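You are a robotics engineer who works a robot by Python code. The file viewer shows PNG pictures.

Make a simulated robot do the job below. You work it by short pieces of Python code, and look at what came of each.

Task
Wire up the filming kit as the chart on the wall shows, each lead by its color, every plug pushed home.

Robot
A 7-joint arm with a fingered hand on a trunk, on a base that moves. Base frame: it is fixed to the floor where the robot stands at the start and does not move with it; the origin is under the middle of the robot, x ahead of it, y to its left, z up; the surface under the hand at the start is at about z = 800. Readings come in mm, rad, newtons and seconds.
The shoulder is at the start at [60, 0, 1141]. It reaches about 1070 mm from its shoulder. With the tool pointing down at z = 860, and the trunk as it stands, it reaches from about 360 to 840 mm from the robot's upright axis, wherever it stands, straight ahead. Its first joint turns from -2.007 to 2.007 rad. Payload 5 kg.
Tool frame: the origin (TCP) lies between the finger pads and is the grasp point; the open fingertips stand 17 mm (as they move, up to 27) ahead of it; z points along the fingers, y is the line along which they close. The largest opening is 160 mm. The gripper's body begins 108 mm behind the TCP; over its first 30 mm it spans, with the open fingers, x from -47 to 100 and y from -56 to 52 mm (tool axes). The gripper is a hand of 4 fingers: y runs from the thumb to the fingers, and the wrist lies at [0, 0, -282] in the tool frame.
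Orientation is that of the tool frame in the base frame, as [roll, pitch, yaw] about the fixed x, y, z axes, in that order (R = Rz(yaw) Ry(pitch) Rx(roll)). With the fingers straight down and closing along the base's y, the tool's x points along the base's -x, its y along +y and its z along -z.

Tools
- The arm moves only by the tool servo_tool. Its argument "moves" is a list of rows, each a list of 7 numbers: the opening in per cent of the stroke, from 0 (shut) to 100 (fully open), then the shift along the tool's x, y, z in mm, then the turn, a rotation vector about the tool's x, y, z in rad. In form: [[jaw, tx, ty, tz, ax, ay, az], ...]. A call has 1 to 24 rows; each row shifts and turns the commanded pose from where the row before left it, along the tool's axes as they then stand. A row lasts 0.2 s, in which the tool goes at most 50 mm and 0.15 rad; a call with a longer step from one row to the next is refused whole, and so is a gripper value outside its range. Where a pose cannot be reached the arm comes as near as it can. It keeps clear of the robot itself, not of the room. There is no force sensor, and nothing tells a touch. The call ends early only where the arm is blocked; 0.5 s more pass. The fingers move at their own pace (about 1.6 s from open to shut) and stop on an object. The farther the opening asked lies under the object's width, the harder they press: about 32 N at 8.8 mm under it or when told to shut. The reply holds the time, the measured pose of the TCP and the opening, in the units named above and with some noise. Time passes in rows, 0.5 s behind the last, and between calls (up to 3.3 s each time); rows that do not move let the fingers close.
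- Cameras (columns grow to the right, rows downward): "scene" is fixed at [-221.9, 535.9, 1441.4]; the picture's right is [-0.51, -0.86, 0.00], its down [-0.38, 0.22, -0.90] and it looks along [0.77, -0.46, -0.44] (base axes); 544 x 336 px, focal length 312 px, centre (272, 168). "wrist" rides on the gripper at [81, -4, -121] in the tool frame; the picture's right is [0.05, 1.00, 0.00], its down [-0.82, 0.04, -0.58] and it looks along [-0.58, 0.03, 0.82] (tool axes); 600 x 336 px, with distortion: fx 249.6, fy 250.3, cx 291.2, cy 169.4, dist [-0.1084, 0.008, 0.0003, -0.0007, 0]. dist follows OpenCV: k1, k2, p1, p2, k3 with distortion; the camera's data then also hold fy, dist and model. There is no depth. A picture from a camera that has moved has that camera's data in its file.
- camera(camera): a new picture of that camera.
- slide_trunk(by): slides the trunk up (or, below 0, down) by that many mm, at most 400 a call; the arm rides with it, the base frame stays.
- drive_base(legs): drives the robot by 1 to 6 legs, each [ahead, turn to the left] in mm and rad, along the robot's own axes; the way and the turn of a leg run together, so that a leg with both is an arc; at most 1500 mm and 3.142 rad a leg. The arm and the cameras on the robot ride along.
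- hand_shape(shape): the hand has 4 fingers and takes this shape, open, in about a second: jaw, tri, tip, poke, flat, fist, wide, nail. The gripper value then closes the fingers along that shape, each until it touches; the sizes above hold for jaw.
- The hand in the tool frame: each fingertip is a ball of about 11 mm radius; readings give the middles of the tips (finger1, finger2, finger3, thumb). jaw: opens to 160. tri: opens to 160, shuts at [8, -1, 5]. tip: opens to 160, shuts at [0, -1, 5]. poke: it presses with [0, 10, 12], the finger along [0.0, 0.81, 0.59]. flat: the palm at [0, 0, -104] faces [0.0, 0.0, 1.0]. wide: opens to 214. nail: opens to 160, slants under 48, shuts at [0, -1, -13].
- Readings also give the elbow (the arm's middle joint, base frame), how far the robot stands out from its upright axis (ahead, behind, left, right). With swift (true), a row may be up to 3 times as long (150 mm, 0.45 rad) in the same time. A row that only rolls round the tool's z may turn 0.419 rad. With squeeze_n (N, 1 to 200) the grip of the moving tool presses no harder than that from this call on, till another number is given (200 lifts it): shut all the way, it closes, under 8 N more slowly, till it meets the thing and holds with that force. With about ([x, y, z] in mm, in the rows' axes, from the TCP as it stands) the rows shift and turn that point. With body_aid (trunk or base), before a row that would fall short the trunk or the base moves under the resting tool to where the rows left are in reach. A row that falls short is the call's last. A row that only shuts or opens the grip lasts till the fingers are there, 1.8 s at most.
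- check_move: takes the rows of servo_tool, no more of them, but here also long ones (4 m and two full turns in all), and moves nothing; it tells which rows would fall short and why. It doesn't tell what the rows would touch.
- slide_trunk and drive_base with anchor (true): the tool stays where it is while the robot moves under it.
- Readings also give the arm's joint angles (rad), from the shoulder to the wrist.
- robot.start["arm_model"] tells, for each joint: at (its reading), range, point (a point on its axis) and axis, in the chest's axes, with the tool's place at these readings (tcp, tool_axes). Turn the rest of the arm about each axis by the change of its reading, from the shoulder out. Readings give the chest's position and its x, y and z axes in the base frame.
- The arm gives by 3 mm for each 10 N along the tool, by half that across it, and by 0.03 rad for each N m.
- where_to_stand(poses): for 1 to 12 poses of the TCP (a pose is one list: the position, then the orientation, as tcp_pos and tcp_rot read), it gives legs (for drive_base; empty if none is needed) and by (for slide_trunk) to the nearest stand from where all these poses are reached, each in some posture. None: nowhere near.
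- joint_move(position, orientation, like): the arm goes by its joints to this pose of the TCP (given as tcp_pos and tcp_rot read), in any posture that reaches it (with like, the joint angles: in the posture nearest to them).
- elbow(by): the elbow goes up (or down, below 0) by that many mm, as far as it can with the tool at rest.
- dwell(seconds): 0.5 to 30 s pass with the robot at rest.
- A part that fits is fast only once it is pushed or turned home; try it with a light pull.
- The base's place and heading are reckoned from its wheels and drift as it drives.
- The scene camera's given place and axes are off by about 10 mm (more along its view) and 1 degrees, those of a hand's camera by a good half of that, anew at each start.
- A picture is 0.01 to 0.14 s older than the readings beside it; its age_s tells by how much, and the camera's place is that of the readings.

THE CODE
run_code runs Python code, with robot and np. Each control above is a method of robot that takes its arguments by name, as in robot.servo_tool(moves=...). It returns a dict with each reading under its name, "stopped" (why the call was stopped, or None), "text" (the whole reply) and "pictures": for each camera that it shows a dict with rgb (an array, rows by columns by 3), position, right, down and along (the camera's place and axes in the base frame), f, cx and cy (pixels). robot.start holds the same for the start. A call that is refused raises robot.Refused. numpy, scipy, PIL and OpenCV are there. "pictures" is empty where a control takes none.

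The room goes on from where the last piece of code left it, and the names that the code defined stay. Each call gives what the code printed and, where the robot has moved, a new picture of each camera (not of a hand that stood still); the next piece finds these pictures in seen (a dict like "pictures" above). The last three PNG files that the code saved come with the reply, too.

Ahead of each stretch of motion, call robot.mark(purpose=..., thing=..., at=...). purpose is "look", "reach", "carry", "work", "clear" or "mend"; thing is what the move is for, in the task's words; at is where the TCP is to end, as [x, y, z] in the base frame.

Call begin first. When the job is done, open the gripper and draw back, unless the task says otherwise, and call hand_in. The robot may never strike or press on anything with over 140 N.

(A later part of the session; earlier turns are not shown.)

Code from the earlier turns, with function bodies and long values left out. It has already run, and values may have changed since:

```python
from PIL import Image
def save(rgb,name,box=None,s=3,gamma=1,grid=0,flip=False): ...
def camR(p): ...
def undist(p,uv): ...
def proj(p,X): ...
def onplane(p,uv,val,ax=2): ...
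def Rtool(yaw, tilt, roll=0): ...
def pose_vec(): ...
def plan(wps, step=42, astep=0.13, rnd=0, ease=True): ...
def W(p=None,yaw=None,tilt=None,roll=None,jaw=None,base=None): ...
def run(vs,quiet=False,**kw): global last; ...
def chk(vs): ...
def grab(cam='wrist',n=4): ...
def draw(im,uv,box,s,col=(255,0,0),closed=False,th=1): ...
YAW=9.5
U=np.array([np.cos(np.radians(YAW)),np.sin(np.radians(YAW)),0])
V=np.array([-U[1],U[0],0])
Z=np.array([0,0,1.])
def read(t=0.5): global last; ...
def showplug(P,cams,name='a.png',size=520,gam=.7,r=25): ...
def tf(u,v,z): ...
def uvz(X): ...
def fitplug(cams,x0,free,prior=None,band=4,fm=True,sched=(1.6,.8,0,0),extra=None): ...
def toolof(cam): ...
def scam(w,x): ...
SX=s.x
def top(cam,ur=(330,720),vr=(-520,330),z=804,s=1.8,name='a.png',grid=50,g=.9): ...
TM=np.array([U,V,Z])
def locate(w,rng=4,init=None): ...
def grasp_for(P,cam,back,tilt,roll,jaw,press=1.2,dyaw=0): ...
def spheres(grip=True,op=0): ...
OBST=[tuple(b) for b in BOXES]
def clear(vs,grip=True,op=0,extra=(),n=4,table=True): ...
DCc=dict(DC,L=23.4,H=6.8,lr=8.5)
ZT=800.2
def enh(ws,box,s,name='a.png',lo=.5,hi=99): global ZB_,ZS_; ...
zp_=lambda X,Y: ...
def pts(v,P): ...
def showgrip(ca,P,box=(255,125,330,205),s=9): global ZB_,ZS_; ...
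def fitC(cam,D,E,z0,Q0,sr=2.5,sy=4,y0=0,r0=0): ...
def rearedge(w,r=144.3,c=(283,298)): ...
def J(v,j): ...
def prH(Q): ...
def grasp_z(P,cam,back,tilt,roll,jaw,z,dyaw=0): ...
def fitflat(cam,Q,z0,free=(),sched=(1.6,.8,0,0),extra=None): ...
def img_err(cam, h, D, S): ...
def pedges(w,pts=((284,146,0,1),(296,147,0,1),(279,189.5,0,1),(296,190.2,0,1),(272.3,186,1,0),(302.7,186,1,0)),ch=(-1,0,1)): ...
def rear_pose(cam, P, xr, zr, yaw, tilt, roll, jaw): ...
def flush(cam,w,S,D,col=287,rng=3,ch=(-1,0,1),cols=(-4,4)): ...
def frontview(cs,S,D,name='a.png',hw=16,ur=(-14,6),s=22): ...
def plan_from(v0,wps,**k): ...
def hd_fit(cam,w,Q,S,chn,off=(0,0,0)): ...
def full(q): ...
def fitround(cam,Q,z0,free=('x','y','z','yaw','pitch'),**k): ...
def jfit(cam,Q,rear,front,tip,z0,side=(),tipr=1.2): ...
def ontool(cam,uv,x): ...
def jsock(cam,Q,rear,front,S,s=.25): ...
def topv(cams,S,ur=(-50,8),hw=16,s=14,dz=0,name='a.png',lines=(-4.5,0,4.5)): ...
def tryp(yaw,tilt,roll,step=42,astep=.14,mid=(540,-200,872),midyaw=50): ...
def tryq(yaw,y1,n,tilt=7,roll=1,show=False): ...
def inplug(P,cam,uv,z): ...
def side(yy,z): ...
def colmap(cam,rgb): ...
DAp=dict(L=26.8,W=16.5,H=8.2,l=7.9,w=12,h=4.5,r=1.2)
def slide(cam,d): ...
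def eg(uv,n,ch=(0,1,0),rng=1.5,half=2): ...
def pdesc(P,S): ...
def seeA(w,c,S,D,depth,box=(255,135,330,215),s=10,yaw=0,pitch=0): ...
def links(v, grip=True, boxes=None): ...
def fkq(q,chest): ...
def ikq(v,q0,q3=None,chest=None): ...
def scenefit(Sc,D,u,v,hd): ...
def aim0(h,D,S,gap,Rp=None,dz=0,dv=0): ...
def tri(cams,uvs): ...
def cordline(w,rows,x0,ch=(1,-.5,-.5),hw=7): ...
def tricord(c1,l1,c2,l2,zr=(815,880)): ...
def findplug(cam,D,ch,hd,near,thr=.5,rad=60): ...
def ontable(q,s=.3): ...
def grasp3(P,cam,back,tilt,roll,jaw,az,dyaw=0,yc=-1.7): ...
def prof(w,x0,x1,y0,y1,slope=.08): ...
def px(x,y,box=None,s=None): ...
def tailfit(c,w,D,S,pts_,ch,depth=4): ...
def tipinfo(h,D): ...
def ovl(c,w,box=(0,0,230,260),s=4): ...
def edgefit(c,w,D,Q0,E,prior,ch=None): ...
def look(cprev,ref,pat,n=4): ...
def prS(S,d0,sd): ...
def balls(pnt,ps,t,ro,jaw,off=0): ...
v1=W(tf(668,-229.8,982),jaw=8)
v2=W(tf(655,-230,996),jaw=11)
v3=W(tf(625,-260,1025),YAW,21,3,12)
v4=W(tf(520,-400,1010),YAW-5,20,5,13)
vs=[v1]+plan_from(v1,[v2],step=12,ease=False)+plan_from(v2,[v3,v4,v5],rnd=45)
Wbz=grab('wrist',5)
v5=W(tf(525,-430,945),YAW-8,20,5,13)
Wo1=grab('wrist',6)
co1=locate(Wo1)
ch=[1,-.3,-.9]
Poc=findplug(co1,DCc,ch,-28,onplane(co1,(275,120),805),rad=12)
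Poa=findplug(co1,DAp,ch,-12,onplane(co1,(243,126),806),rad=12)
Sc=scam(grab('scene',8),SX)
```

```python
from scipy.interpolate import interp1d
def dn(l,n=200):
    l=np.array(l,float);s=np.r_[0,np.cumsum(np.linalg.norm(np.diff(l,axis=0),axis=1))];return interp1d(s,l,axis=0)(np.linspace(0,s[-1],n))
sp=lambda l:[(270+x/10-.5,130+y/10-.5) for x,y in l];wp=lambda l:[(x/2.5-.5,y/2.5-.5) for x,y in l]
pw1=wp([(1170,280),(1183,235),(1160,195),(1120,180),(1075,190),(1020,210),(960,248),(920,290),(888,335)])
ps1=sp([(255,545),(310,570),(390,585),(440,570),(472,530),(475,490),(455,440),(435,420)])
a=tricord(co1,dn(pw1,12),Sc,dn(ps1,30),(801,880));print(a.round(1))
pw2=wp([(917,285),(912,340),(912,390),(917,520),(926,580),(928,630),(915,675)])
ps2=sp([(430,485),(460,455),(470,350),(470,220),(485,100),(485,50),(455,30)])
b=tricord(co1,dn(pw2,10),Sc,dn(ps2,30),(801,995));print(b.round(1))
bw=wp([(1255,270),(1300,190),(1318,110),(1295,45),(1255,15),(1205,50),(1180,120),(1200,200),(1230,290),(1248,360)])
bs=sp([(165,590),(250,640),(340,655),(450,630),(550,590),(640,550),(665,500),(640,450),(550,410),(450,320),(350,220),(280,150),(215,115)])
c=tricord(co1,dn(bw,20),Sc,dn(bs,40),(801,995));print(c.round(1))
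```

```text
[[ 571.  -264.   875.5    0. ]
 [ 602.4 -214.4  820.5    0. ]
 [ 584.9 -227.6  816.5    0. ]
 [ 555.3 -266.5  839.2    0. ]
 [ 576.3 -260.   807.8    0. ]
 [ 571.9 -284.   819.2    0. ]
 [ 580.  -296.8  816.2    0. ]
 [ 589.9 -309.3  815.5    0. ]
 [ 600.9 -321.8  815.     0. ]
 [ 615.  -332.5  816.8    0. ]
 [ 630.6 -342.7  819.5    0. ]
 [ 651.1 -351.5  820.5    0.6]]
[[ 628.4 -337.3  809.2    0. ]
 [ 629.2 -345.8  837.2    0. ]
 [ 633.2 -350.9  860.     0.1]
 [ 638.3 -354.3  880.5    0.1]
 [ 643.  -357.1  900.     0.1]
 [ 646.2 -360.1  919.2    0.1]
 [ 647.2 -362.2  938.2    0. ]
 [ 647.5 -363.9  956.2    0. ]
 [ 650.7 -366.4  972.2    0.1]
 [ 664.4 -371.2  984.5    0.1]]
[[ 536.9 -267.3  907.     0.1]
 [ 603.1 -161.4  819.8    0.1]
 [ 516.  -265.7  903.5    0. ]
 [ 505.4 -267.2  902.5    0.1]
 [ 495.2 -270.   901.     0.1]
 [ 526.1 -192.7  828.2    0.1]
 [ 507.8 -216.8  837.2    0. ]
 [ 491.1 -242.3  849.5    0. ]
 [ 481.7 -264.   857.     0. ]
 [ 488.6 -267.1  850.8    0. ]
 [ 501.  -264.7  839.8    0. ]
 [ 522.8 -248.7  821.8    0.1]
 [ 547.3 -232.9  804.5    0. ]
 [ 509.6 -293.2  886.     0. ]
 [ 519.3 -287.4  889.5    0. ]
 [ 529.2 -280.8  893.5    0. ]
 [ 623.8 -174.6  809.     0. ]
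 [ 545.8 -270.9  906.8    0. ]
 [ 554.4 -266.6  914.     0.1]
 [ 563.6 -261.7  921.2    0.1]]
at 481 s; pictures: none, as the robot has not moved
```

```python
CORD=dict(pink=dn([(618,-210,824),(602,-214,820),(585,-228,816),(574,-260,812),(572,-284,817),(580,-297,816),(590,-309,815),(601,-322,815),(615,-332,817),(631,-343,820),(651,-351,820),(645,-345,806),(628,-337,809),(629,-346,837),(633,-351,860),(638,-354,880),(643,-357,900),(646,-360,919),(647,-362,938),(650,-366,972),(664,-371,984)]),
 blue=dn([(618,-162,824),(603,-161,820),(526,-193,828),(508,-217,837),(491,-242,850),(482,-264,860),(490,-290,875),(510,-293,886),(529,-281,893),(546,-271,907),(564,-262,921),(600,-241,960),(660,-230,983)]),
 grey=dn([(620,-392,823),(590,-386,812),(560,-372,804),(500,-333,802),(420,-320,802),(500,-323,802),(570,-282,806),(618,-258,823)]))
def allsph(grip,op):
    names,Pc,rr=spheres(grip,op);d=dict(zip(names,zip(Pc,rr)));N=list(names);P_=list(Pc);R_=list(rr)
    for ch_ in(['f1','f1k1','f1k2','f1b'],['f3','f3k1','f3k2','f3b'],['f2','f2k1','f2k2'],['th','thk1','thk2']):
        for a,b in zip(ch_[:-1],ch_[1:]):
            for s in(.25,.5,.75): N.append(a+'+');P_.append(d[a][0]*(1-s)+d[b][0]*s);R_.append(min(d[a][1],d[b][1]))
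    return N,np.array(P_),np.array(R_)
def gaps(vs,grip,op=0,n=4,skip=(9,)):
    N,P_,R_=allsph(grip,op);o={}
    vs=np.atleast_2d(vs)
    if len(vs)>1: vs=np.vstack([np.linspace(a,b,4)[:-1] for a,b in zip(vs[:-1],vs[1:])]+[vs[-1:]])
    for v in vs:
        X=(v[:3]+P_@Rtool(*v[3:6]).T)@TM.T
        for j,b in enumerate(OBST):
            if j in skip: continue
            lo=np.array(b[0::2]);hi=np.array(b[1::2]);q=np.abs(X-(lo+hi)/2)-(hi-lo)/2;d=np.linalg.norm(np.maximum(q,0),axis=1)+np.minimum(q.max(1),0)-R_;o[j]=min(o.get(j,(1e9,)),(round(float(d.min())),N[d.argmin()]))
        for k,l in CORD.items():
            d=np.linalg.norm(X[:,None]-l[None],axis=2).min(1)-R_-2;o[k]=min(o.get(k,(1e9,)),(round(float(d.min())),N[d.argmin()]))
    return sorted([(a,b,k) for k,(a,b) in o.items()],key=lambda t:t[0])[:n]
for hd in(-12,-5,0,5,10,15,20,25):
  for ro in(5,10):
    v=grasp_for(Poc,co1,8,20,ro,16,dyaw=hd+28.5);print(hd,ro,'open',gaps(v,False,12),'\n      shut',gaps(v,True,5))
```

```text
-12 5 open [(-11, 'f2k1', 13), (-5, 'f3k1', 2), (-5, 'f1+', 'pink'), (0, 'f2k1+', 'grey')] 
      shut [(-25, 'f3+', 2), (-7, 'f2k1+', 13), (2, 'f2k1+', 'grey'), (6, 'f1', 'pink')]
-12 10 open [(-8, 'f2k1', 13), (0, 'f3+', 2), (2, 'f1', 'pink'), (2, 'f2k1', 'grey')] 
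      shut [(-24, 'f3+', 2), (-2, 'f2k1', 13), (2, 'f1', 'pink'), (6, 'f2k1', 'grey')]
-5 5 open [(-11, 'f2k1', 13), (-11, 'f1', 'pink'), (-4, 'f2k1', 'grey'), (-3, 'f3k1', 2)] 
      shut [(-17, 'f3+', 2), (-7, 'f2k1+', 13), (0, 'f2k1+', 'grey'), (4, 'f3+', 'pink')]
-5 10 open [(-8, 'f2k1', 13), (-1, 'f1', 'pink'), (-1, 'f2k1', 'grey'), (3, 'f3+', 2)] 
      shut [(-18, 'f3+', 2), (-2, 'f2k1', 13), (4, 'f2k1', 'grey'), (6, 'f3', 'pink')]
0 5 open [(-11, 'f2k1', 13), (-8, 'f3k1+', 'pink'), (-6, 'f2k1', 'grey'), (3, 'f3k1', 2)] 
      shut [(-11, 'f3', 2), (-6, 'f2k1+', 13), (-4, 'f3', 'pink'), (0, 'f2k1+', 'grey')]
0 10 open [(-8, 'f2k1', 13), (-7, 'f3k1+', 'pink'), (-2, 'f2k1', 'grey'), (7, 'f3+', 2)] 
      shut [(-13, 'f3', 2), (-2, 'f2k1', 13), (-2, 'f3', 'pink'), (4, 'f2k1', 'grey')]
5 5 open [(-13, 'f3k1+', 'pink'), (-10, 'f2k1', 13), (-4, 'f2k1', 'grey'), (11, 'f3k1', 2)] 
      shut [(-9, 'f3', 'pink'), (-5, 'f2k1+', 13), (-4, 'f3', 2), (2, 'f2k1+', 'grey')]
5 10 open [(-14, 'f3k1', 'pink'), (-7, 'f2k1', 13), (-1, 'f2k1', 'grey'), (8, 'thk2', 10)] 
      shut [(-6, 'f3', 'pink'), (-5, 'f3', 2), (-1, 'f2k1', 13), (5, 'f2k1', 'grey')]
10 5 open [(-7, 'f3k1', 'pink'), (-6, 'f2k1', 13), (-2, 'f2k1', 'grey'), (11, 'thk2', 10)] 
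      shut [(-7, 'f3', 'pink'), (-1, 'f2k1+', 13), (-1, 'f1+', 'grey'), (5, 'f3', 2)]
10 10 open [(-7, 'f3k1', 'pink'), (-5, 'f2k1', 13), (1, 'f2k1', 'grey'), (8, 'thk2', 10)] 
      shut [(-5, 'f3', 'pink'), (0, 'f2k1', 13), (3, 'f1+', 'grey'), (4, 'f3', 2)]
15 5 open [(-2, 'f2k1', 13), (0, 'f2k1', 'grey'), (1, 'f3k1', 'pink'), (11, 'thk2', 10)] 
      shut [(-6, 'f1+', 'grey'), (-5, 'f3', 'pink'), (1, 'f2k1', 13), (13, 'f3', 2)]
15 10 open [(-1, 'f2k1', 13), (2, 'f3k1', 'pink'), (4, 'f2k1', 'grey'), (8, 'thk2', 10)] 
      shut [(-3, 'f3', 'pink'), (-1, 'f1+', 'grey'), (3, 'f2k1', 13), (9, 'palm', 10)]
20 5 open [(2, 'f2k1', 13), (3, 'f2k1', 'grey'), (7, 'f3', 'pink'), (12, 'thk2', 10)] 
      shut [(-10, 'f1+', 'grey'), (-2, 'f3', 'pink'), (5, 'f2k1', 13), (15, 'palm', 10)]
20 10 open [(3, 'f2k1', 13), (4, 'palm', 10), (7, 'f2k1', 'grey'), (10, 'f3k1', 'pink')] 
      shut [(-6, 'f1+', 'grey'), (-2, 'f3', 'pink'), (4, 'palm', 10), (6, 'f2k1', 13)]
25 5 open [(3, 'f1', 'grey'), (7, 'f2k1', 13), (10, 'palm', 10), (10, 'f3', 'pink')] 
      shut [(-8, 'f1+', 'grey'), (4, 'f3', 'pink'), (8, 'f2k1', 13), (10, 'palm', 10)]
25 10 open [(0, 'palm', 10), (7, 'f2k1', 13), (10, 'f2k1', 'grey'), (19, 'f3k1', 'pink')] 
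      shut [(-12, 'f1', 'grey'), (0, 'palm', 10), (4, 'f3', 'pink'), (9, 'f2k1', 13)]
at 481 s; pictures: none, as the robot has not moved
```

```python
def ray(cam,uv):
    X=onplane(cam,uv,500.);d=X-cam['position'];return cam['position'],d/np.linalg.norm(d)
def tri2(c1,u1,c2,u2):
    A=np.zeros((3,3));b=np.zeros(3)
    for c_,u_ in((c1,u1),(c2,u2)):
        o,d=ray(c_,u_);M=np.eye(3)-np.outer(d,d);A+=M;b+=M@o
    X=np.linalg.solve(A,b);return np.round(uvz(X),1),np.round(np.linalg.norm(proj(c1,X)-u1),1)
for n_,a_,b_ in(('yellow low',(348,42),(1040,440)),('yellow top',(235,205),(1065,235)),('red low',(393,183),(950,365)),('red top',(335,365),(965,195)),('tan top',(270,298),(1020,205))):
    print(n_,tri2(co1,wp([a_])[0],Sc,sp([b_])[0]))
top(Sc,ur=(300,700),vr=(-620,-200),s=2.5,name='a.png',z=802)
print({k:last[k] for k in last if 'stand' in k or 'out' in k or 'elbow' in k})
print(last['text'])
```

```text
Traceback (most recent call last):
  File "code454", line 2, in ray
    X=onplane(cam,uv,500.);d=X-cam['position'];return cam['position'],d/np.linalg.norm(d)
  File "code3", line 26, in onplane
    d=ray(p,uv); t=(val-p['position'][ax])/d[...,ax]
  File "code454", line 2, in ray
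    X=onplane(cam,uv,500.);d=X-cam['position'];return cam['position'],d/np.linalg.norm(d)
  File "code3", line 26, in onplane
    d=ray(p,uv); t=(val-p['position'][ax])/d[...,ax]
RecursionError: maximum recursion depth exceeded
at 481 s; pictures: none, as the robot has not moved
```

```python
import linecache
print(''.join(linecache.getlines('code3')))
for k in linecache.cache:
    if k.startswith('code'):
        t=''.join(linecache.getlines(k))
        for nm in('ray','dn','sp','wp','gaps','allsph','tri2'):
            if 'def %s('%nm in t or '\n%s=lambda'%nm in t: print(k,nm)
```

```text
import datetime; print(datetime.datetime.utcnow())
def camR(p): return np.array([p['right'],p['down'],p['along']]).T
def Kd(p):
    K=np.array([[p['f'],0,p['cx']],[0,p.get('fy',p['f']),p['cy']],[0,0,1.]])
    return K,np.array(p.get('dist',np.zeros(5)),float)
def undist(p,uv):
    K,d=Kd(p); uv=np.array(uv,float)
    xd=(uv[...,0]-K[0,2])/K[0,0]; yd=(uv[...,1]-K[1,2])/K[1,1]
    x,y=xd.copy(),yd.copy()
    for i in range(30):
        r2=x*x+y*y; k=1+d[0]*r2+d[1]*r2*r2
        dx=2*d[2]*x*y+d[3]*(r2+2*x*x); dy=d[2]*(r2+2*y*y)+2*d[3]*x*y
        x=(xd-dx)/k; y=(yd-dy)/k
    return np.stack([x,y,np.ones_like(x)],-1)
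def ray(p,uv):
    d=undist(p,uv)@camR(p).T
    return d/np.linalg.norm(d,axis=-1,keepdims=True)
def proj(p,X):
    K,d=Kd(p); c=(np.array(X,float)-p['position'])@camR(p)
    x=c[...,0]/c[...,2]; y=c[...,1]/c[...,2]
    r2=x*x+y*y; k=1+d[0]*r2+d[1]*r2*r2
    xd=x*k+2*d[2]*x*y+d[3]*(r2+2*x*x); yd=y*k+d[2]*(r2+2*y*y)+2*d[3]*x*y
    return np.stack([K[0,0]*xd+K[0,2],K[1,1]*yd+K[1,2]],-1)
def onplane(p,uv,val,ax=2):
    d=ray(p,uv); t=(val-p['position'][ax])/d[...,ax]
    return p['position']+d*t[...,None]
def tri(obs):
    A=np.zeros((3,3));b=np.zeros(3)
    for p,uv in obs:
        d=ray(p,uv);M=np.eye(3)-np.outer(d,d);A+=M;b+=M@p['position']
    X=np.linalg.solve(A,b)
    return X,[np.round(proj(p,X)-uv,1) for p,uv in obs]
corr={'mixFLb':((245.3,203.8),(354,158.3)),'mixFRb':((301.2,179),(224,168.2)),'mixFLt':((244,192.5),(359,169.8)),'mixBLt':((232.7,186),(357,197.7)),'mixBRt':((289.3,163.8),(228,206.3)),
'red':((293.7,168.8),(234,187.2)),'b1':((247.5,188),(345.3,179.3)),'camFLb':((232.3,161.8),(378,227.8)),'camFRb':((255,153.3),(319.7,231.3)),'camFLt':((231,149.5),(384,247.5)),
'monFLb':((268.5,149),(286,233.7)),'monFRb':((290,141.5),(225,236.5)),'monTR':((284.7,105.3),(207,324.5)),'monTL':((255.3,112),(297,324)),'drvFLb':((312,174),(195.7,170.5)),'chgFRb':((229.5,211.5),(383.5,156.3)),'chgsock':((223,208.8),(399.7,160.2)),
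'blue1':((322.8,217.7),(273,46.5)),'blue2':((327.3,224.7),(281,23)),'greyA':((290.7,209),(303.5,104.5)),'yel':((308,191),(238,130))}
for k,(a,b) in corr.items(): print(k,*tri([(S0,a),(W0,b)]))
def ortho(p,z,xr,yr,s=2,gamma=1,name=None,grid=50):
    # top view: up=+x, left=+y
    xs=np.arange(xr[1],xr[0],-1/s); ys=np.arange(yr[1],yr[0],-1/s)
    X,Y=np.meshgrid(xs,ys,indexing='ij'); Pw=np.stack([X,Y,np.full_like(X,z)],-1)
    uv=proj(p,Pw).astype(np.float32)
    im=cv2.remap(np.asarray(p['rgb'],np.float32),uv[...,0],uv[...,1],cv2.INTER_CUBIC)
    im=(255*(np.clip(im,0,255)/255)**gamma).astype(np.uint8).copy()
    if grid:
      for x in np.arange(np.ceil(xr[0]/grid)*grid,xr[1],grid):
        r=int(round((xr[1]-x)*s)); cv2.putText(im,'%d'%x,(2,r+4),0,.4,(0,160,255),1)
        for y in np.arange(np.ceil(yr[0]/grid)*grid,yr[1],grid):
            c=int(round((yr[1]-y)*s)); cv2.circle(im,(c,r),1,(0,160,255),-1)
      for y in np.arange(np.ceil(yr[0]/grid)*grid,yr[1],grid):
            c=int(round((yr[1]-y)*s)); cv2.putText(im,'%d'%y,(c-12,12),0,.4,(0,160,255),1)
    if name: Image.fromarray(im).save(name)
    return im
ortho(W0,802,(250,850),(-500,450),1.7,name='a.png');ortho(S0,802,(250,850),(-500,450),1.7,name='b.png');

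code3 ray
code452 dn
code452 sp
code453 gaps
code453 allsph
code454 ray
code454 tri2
at 481 s; pictures: none, as the robot has not moved
```

```python
def ray(p,uv):
    d=undist(p,uv)@camR(p).T
    return d/np.linalg.norm(d,axis=-1,keepdims=True)
def tri2(c1,u1,c2,u2):
    X,e=tri([(c1,np.array(u1)),(c2,np.array(u2))]);return np.round(uvz(X),1),e
for n_,a_,b_ in(('yellow low',(348,42),(1040,440)),('yellow top',(235,205),(1065,235)),('red low',(393,183),(950,365)),('red top',(335,365),(965,195)),('tan top',(270,298),(1020,205))):
    print(n_,tri2(co1,wp([a_])[0],Sc,sp([b_])[0]))
top(Sc,ur=(300,700),vr=(-620,-200),s=2.5,name='a.png',z=802)
print(last['text'])
```

```text
Traceback (most recent call last):
  File "code456", line 7, in <module>
    print(n_,tri2(co1,wp([a_])[0],Sc,sp([b_])[0]))
             ~~~~^^^^^^^^^^^^^^^^^^^^^^^^^^^^^^^^
  File "code456", line 5, in tri2
    X,e=tri([(c1,np.array(u1)),(c2,np.array(u2))]);return np.round(uvz(X),1),e
        ~~~^^^^^^^^^^^^^^^^^^^^^^^^^^^^^^^^^^^^^^^
TypeError: tri() missing 1 required positional argument: 'uvs'
at 481 s; pictures: none, as the robot has not moved
```

```python
def tri2(c1,u1,c2,u2):
    A=np.zeros((3,3));b=np.zeros(3)
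    for c_,u_ in((c1,u1),(c2,u2)):
        d=ray(c_,u_);M=np.eye(3)-np.outer(d,d);A+=M;b+=M@c_['position']
    X=np.linalg.solve(A,b);return np.round(uvz(X),1),np.round(np.linalg.norm(proj(c1,X)-u1),1)
for n_,a_,b_ in(('yellow low',(348,42),(1040,440)),('yellow top',(235,205),(1065,235)),('red low',(393,183),(950,365)),('red top',(335,365),(965,195)),('tan top',(270,298),(1020,205))):
    print(n_,tri2(co1,wp([a_])[0],Sc,sp([b_])[0]))
top(Sc,ur=(300,700),vr=(-620,-200),s=2.5,name='a.png',z=802)
print(last['text'])
```

```text
yellow low (array([ 481.4, -552.8,  809.9]), np.float64(4.3))
yellow top (array([ 478.4, -541.5,  911.7]), np.float64(2.1))
red low (array([ 527.1, -550.4,  829.7]), np.float64(2.1))
red top (array([ 531.9, -547.3,  912.5]), np.float64(3.9))
tan top (array([ 504.7, -548.5,  914.8]), np.float64(1.4))
clock: 481.2
tcp_pos: [589.2, -337.1, 945.9]
tcp_rot: [3.044, 0.346, 3.135]
gripper_width: 20.0
shape: nail
fingertips: [[29.3, 124.4, -15.0], [0.1, 19.7, -11.0], [-30.2, 123.9, -13.1], [-0.7, -23.6, -13.6]]
joint angles: [1.552, 1.169, 1.381, 1.716, -1.426, 1.161, -1.85]
elbow: [108.1, -360.1, 1283.2]
joints allow a turn about the tool's z of: [6.283, -1.047]
trunk travel left (down, up): [-750.0, 240.0]
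robot x, y, heading: [-5.2, 2.2, -0.0]
stands out: [625.0, 302.0, 345.0, 450.0]
chest position: [0.2, -0.6, 1139.9]
chest axes: [[1.0, 0.0, -0.0001], [0.0, 1.0, 0.0002], [0.0001, -0.0002, 1.0]]
at 481 s; pictures: a.png
```

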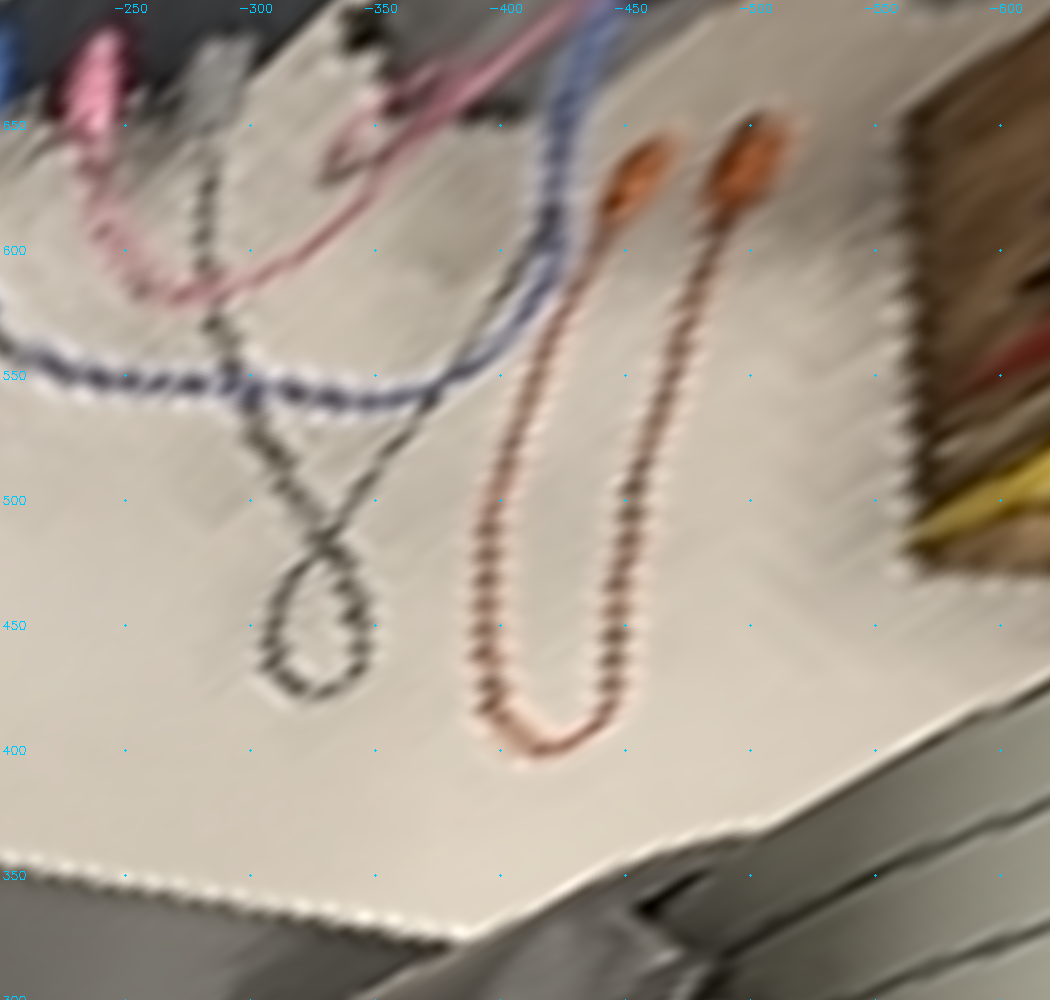

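```python
OBST[10]=np.array([476,700,-760,-545,800,925.]) if isinstance(OBST[10],np.ndarray) else [476,700,-760,-545,800,925.]
l=cordline(Wo1,range(2,100,8),254,ch=(1,-.3,-.9),hw=6);print(np.round([uvz(onplane(co1,q,802)) for q in l],1))
Rg=Rtool(YAW-4,10,2)
vg=W(tf(490,-453,801.5)-Rg@[0,-1.7,0],YAW-4,10,2,8)
vh=W(vg[:3]+Z*32,base=vg)
vl=W(vg[:3]+Z*24,jaw=0,base=vg);vd=W(tf(335,-440,826),YAW-2,8,2,0)
print(gaps([pose_vec(),vh,vg],False,3),gaps([vg,vl,vd],True,0))
chk(plan([vh,vg,vl,vd]))
```

```text
[[ 491.1 -452.2  802. ]
 [ 497.9 -452.9  802. ]
 [ 504.8 -453.6  802. ]
 [ 512.1 -454.5  802. ]
 [ 519.5 -456.5  802. ]
 [ 527.1 -459.4  802. ]
 [ 535.  -462.9  802. ]
 [ 543.4 -466.1  802. ]
 [ 552.3 -468.6  802. ]
 [ 561.7 -470.7  802. ]
 [ 571.6 -473.2  802. ]
 [ 582.  -476.2  802. ]
 [ 592.9 -479.6  802. ]]
[(0, 'f1', 'grey'), (8, 'thk2', 10), (18, 'f1', 'blue'), (51, 'f3', 'pink')] [(-6, 'f3', 'grey'), (10, 'thk2', 10), (65, 'f3k1', 'blue'), (67, 'f3', 'pink')]
every row is in reach
fingertips at the last pose, as now bent (base frame): [[355.0, -259.0, 841.0], [399.0, -358.0, 838.0], [415.0, -253.0, 848.0], [404.0, -402.0, 839.0]]
at 481 s; pictures: scene, wrist
```

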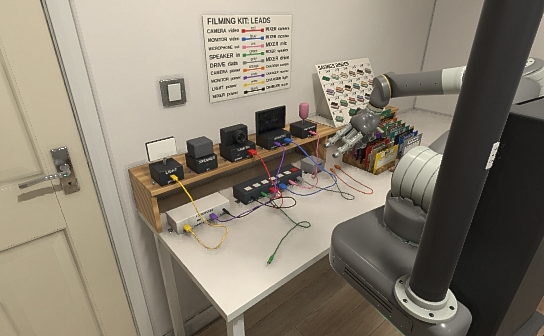

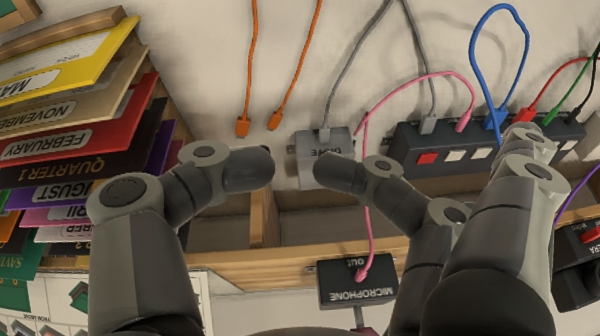

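```python
Rg=Rtool(YAW-4,10,4)
vg=W(tf(488,-452,801.2)-Rg@[0,-1.7,0],YAW-4,10,4,9);vh=W(vg[:3]+Z*26,base=vg)
robot.mark(purpose='reach',thing='orange lead',at=list(vg[:3].round()))
run(plan([W(vg[:3]+Z*70+V*4,base=vg),vh],rnd=30))
Wo2=grab('wrist',5);co2=locate(Wo2);print(co2['n'],co2['d'],co2['sd'])
im=save(Wo2['rgb'],None,None,2.5,.7);pt,Rt=toolof(co2)
draw(im,proj(co2,np.array([tf(488,-462,802),tf(488,-442,802)])),(0,0),2.5,(0,255,0));Image.fromarray(im).save('a.png')
l=cordline(Wo2,range(100,150,8),290,ch=(1,-.3,-.9),hw=14);print(np.round([uvz(onplane(co2,q,802)) for q in l],1),uvz(pt))
```

```text
t 482.6 tcp [557.7, -363.5, 827.7] err [1.95 0.07 0.38] roterr(mrad) [ 1. -1.  1.] w 14.2 stop None
4 [ 0.   -0.   -0.    0.69 -0.42  0.76] [0.82 0.38 0.47]
[[ 467.5 -445.5  802. ]
 [ 473.  -446.8  802. ]
 [ 478.8 -448.5  802. ]
 [ 484.8 -450.3  802. ]
 [ 491.2 -451.6  802. ]
 [ 498.  -452.5  802. ]
 [ 505.1 -453.4  802. ]] [ 489.86 -450.    828.72]
at 483 s; pictures: scene, wrist, a.png
```

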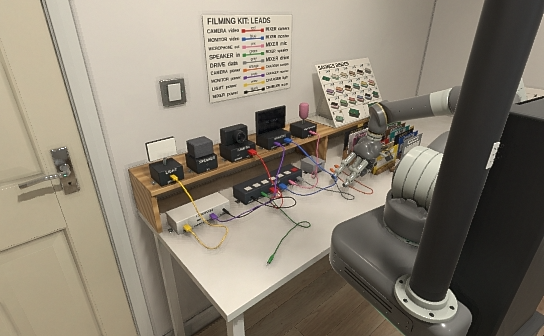

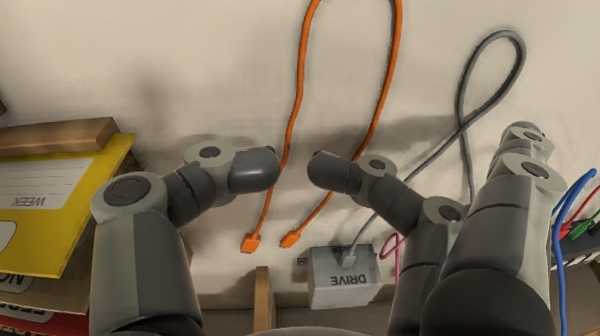

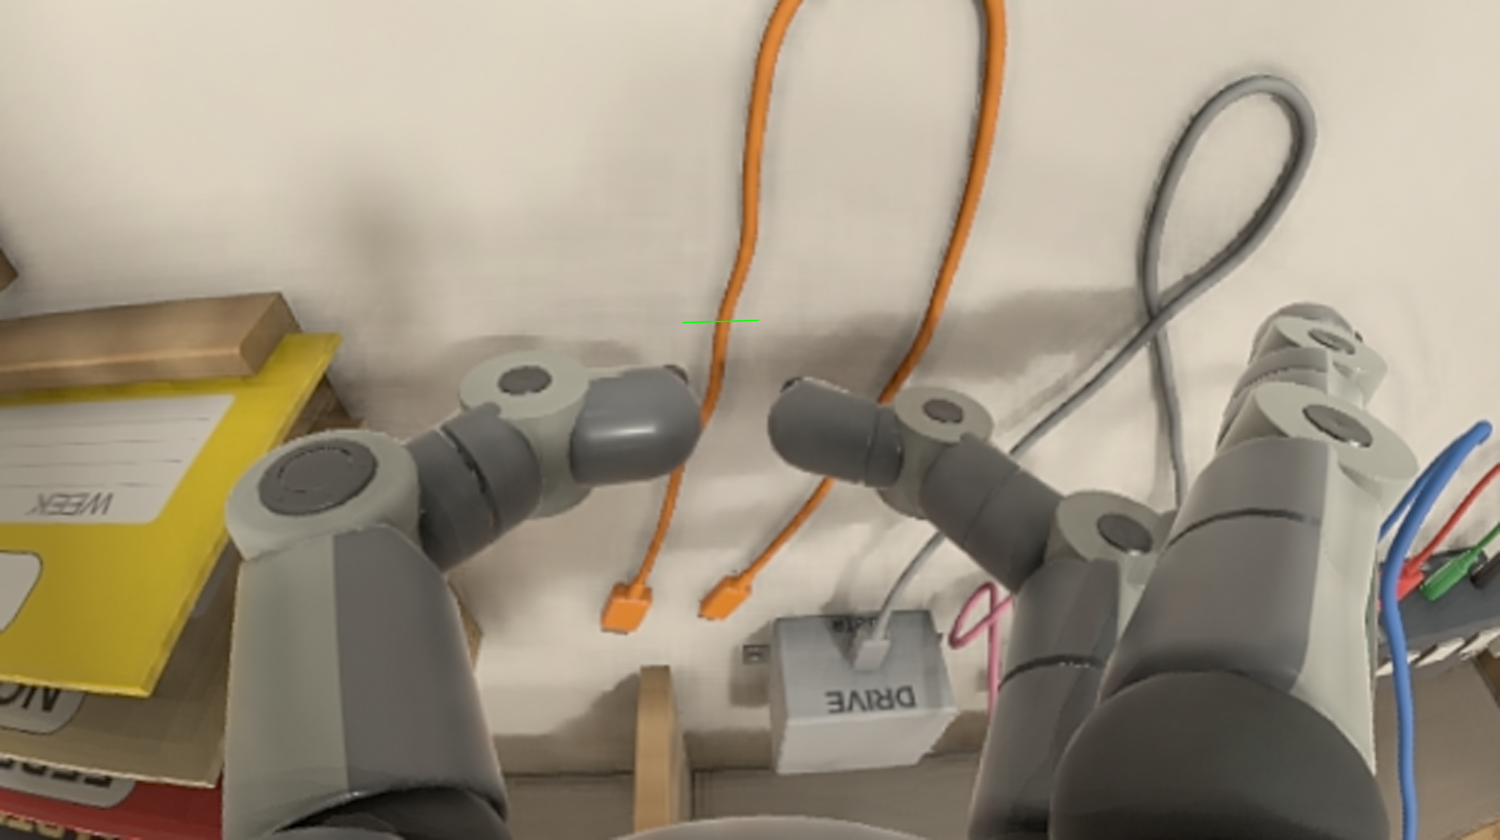

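```python
vg=W(vg[:3]-Z*1.0+V*.6,base=vg)
run([W(vg[:3]+Z*13,base=vg),W(vg[:3]+Z*3,base=vg),vg,W(jaw=0,base=vg),W(jaw=0,base=vg)],squeeze_n=8,quiet=True);print(last['gripper_width'],last['fingertips'])
robot.mark(purpose='carry',thing='orange lead',at=list(tf(340,-440,826).round()))
r=run([W(vg[:3]+Z*z_-U*u_,jaw=0,base=vg) for z_,u_ in((7,0),(15,3),(22,12),(25,28))]);print(r['fingertips'])
Wo3=grab('wrist',3);save(Wo3['rgb'],'a.png',None,2.5,.7);enh([Wo3],(250,120,340,200),9,'b.png')
```

```text
0.0 [[30.1, 115.7, -7.1], [0.4, 6.9, -11.5], [-29.8, 115.9, -8.4], [-0.7, -12.7, -14.2]]
t 486.4 tcp [527.4, -366.6, 824.9] err [-0.63  1.   -0.42] roterr(mrad) [-1. -2.  1.] w 0.0 stop None
[[30.4, 95.9, 3.8], [0.4, 6.9, -11.5], [-30.2, 93.8, 5.0], [-0.7, -12.7, -14.2]]
at 487 s; pictures: scene, wrist, a.png, b.png
```

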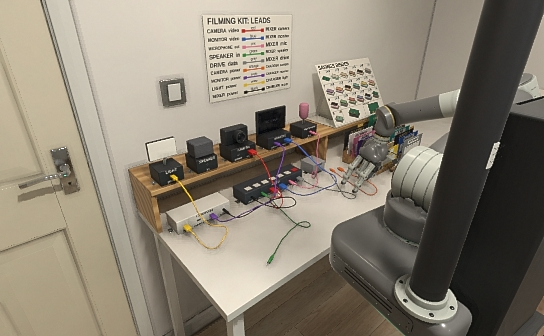

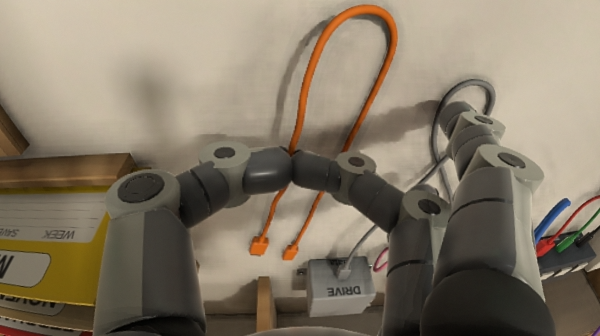

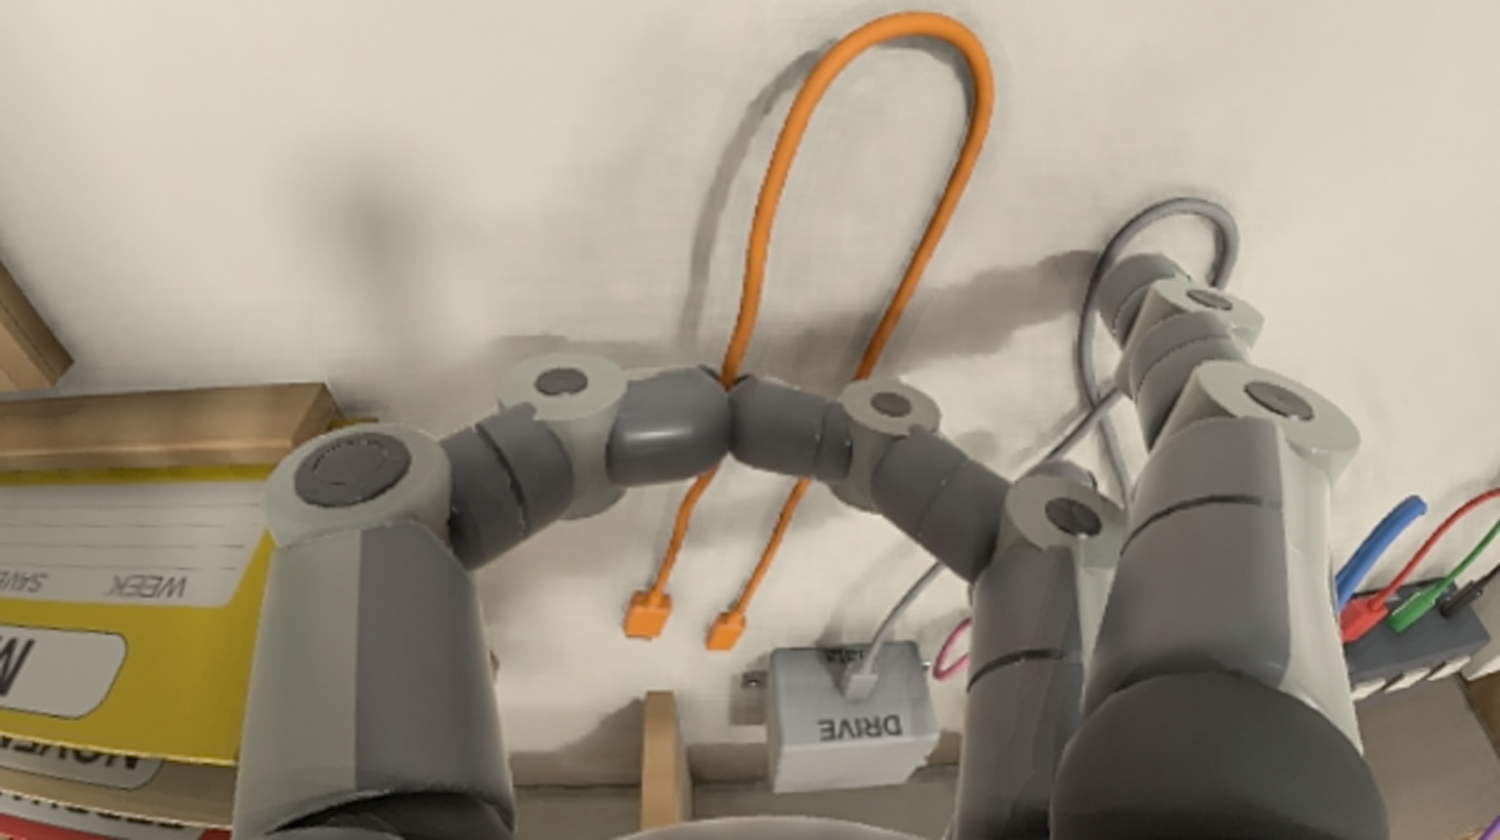

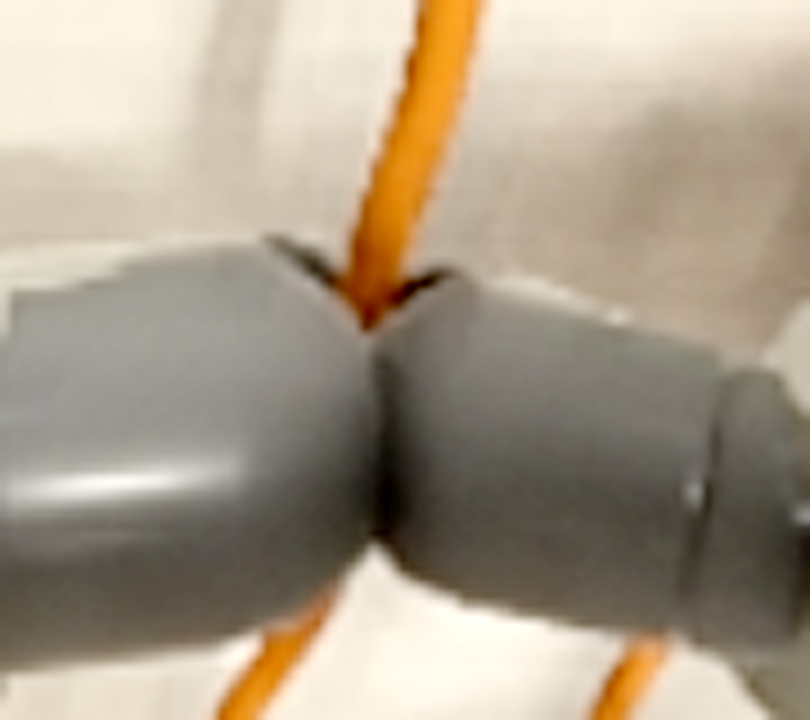

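```python
co3=locate(Wo3)
for c_,pa,pc,pu in((co2,(625,605),(727,595),None),(co3,(648,612),(727,630),(915,25))):
    print('A',uvz(onplane(c_,wp([pa])[0],806)),'C',uvz(onplane(c_,wp([pc])[0],805)),'U',pu and uvz(onplane(c_,wp([pu])[0],803)))
top(co3,ur=(340,680),vr=(-560,-250),s=3,name='a.png',z=803)
```

```text
A [ 627.87 -494.46  806.  ] C [ 624.61 -451.48  805.  ] U None
A [ 601.69 -484.69  806.  ] C [ 623.26 -451.4   805.  ] U [ 387.44 -413.55  803.  ]
at 487 s; pictures: a.png
```

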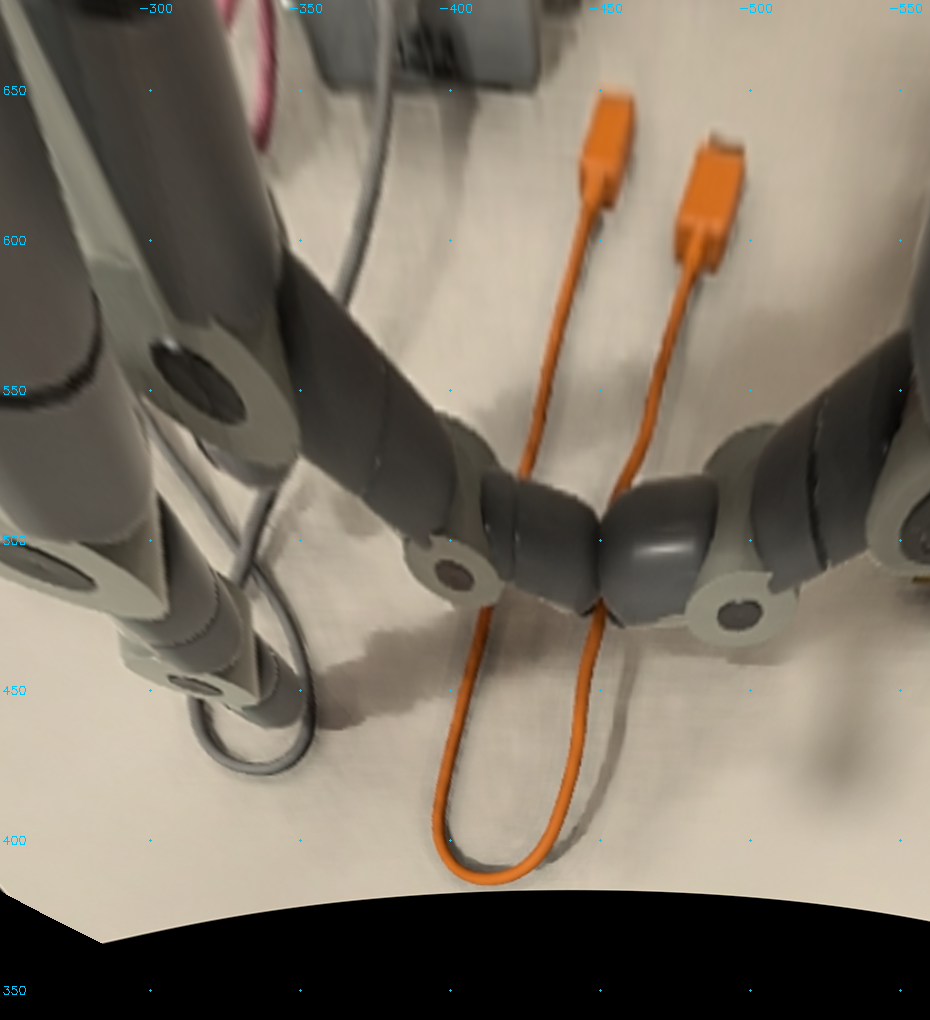

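```python
vd=W(tf(345,-447,826),YAW-3,9,4,0);ve=W(tf(336,-446,817),YAW-3,9,4,0)
vs=plan([vd,ve],step=34,rnd=15);chk(vs)
run(vs+[W(jaw=9,base=ve)],quiet=True)
vh=W(tf(440,-450,856),YAW-6,16,4,15)
robot.mark(purpose='reach',thing='orange lead',at=list(tf(470,-453,801).round()))
run(plan([W(tf(342,-446,836),jaw=11),vh],rnd=20))
Wo4=grab('wrist',6);co4=locate(Wo4);print(co4['n'],co4['d']);save(Wo4['rgb'],'a.png',None,2.5,.7)
top(co4,ur=(340,680),vr=(-560,-250),s=3,name='b.png',z=803)
```

```text
every row is in reach
fingertips at the last pose, as now bent (base frame): [[365.0, -294.0, 815.0], [402.0, -378.0, 830.0], [424.0, -287.0, 824.0], [404.0, -397.0, 830.0]]
t 489.7 tcp [508.1, -372.9, 854.6] err [-0.14 -1.69 -1.4 ] roterr(mrad) [ 1.  4. -3.] w 22.0 stop None
4 [ 0.   -0.    0.   -0.96  0.25  0.71]
at 490 s; pictures: scene, wrist, a.png, b.png
```

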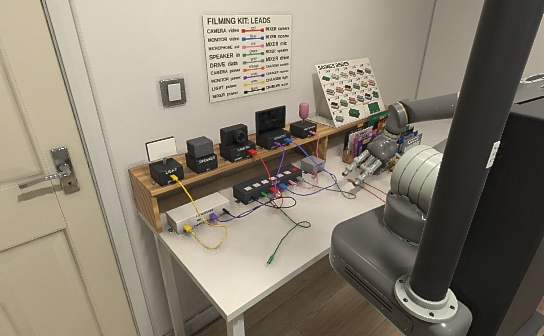

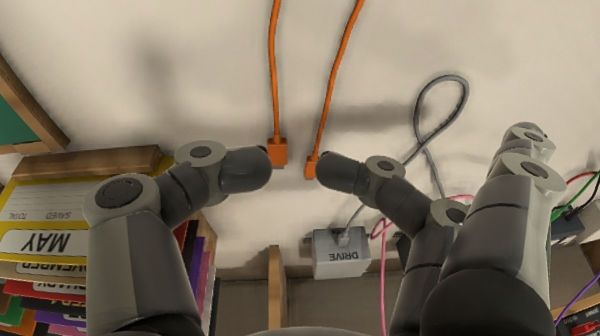

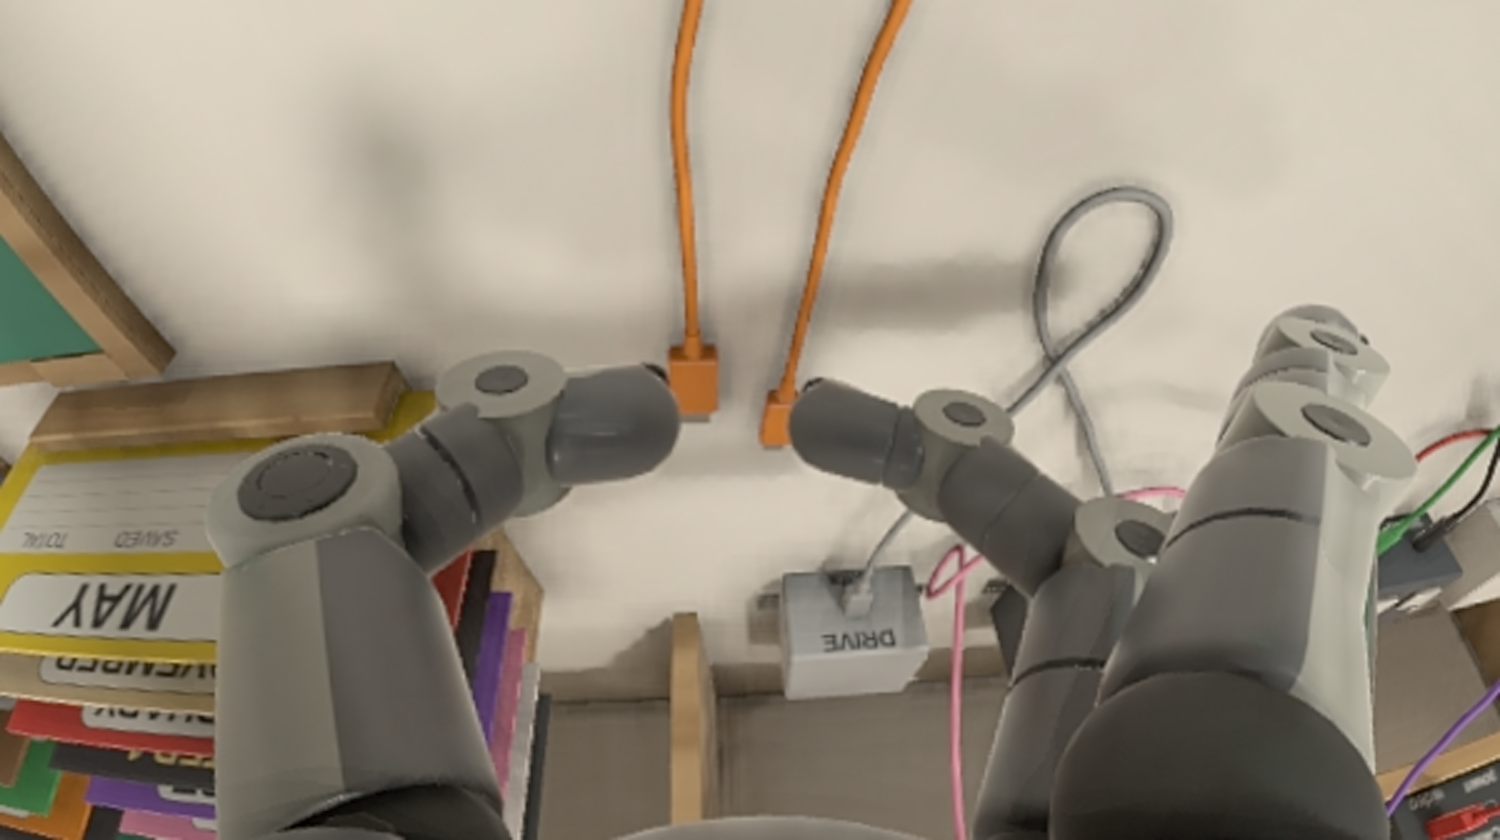

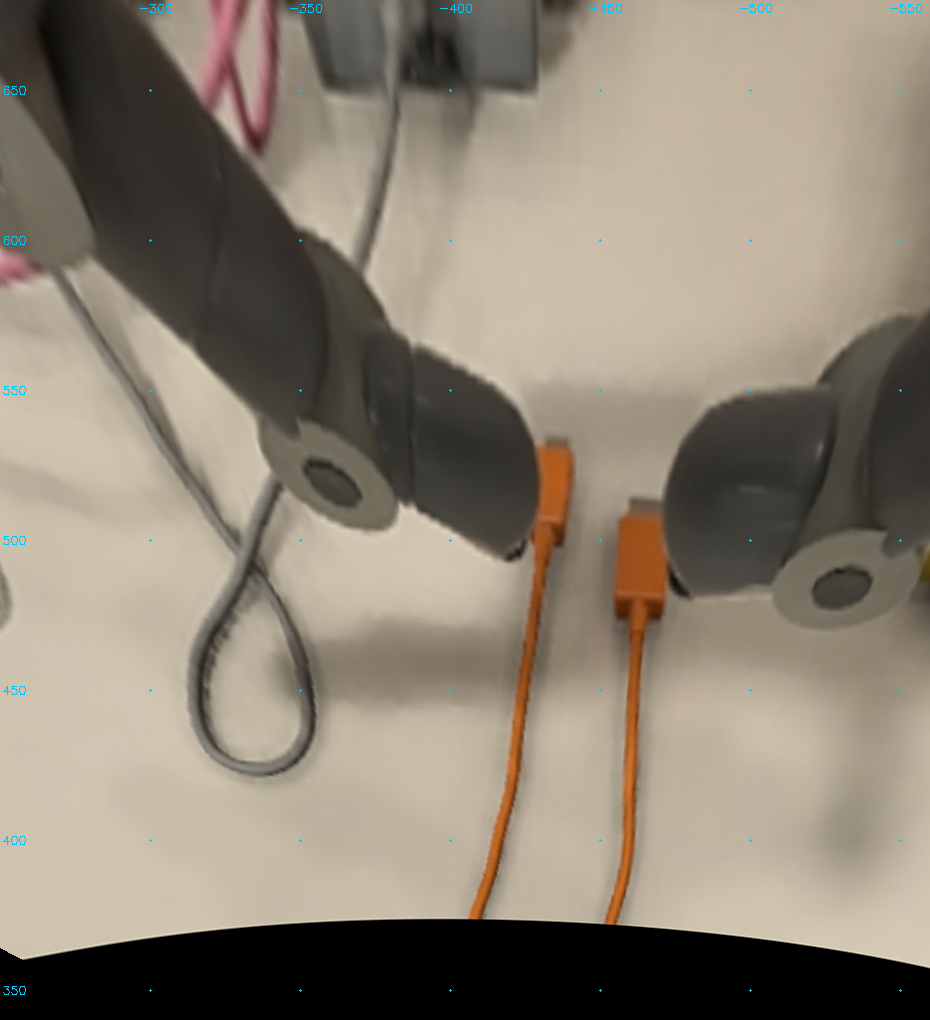

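```python
ch=[1,-.3,-.9]
Poa=findplug(co4,DAp,ch,-3,onplane(co4,(277,153),806),rad=12)
Poc=findplug(co4,DCc,ch,-8,onplane(co4,(311,168),805),rad=12)
Q=fitplug([co4],dict(Poa),['x','y','yaw','L','W','H','l'],sched=(0,0),prior=lambda q:[(q['H']-8.2)/.3,(q['z']-ZT-q['H']/2)/.3,(q['l']-7.9)/1]);print({k:round(Q[k],1) for k in 'LWHl'},Q['sd'],Q['rms'],uvz(Q['pos']),Q['yaw']-YAW)
showplug(Poa,[co4],'a.png');showplug(Q,[co4],'b.png')
for ti in(16,20):
  for ro in(2,4):
    v=grasp_for(Poa,co4,5,ti,ro,16.5);print(ti,ro,np.round(uvz(v[:3]),1),'open',gaps(v,False,11),'\n      shut',gaps(v,True,7))
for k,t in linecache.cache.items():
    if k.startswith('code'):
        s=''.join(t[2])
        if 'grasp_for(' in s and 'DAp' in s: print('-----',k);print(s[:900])
```

```text
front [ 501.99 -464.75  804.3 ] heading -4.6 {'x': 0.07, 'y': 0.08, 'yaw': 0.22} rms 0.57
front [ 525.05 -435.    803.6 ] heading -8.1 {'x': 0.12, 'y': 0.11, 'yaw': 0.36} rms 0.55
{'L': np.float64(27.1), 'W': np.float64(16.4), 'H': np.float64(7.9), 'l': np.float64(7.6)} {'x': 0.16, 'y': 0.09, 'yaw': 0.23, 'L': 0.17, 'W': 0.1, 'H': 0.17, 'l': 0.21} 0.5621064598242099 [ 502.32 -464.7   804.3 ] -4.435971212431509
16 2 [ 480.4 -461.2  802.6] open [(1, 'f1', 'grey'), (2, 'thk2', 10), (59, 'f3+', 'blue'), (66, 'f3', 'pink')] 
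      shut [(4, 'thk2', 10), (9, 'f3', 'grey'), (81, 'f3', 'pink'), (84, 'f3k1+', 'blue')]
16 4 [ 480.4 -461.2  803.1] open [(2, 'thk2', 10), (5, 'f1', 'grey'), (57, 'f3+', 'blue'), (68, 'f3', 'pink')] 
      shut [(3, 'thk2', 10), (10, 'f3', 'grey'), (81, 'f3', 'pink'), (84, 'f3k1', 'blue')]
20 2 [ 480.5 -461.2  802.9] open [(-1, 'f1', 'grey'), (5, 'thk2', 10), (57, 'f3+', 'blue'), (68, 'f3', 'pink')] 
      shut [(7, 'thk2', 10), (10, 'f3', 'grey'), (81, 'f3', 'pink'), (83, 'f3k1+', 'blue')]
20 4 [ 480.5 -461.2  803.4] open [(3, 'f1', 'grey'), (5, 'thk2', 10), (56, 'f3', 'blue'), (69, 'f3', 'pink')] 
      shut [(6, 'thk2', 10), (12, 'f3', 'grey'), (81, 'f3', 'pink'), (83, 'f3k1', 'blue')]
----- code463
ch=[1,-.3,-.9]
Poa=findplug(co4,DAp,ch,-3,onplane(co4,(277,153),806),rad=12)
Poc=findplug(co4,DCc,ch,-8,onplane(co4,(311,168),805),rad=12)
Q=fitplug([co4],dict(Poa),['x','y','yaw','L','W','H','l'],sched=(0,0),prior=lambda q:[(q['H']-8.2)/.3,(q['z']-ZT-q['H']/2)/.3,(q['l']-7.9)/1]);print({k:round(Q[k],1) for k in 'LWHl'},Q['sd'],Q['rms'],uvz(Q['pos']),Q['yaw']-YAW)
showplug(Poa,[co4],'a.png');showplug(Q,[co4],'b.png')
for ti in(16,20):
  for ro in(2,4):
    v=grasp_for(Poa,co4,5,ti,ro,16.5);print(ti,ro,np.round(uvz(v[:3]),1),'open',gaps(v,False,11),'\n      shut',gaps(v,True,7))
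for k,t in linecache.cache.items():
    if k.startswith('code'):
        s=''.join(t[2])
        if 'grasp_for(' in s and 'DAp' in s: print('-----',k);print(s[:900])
at 490 s; pictures: a.png, b.png
```

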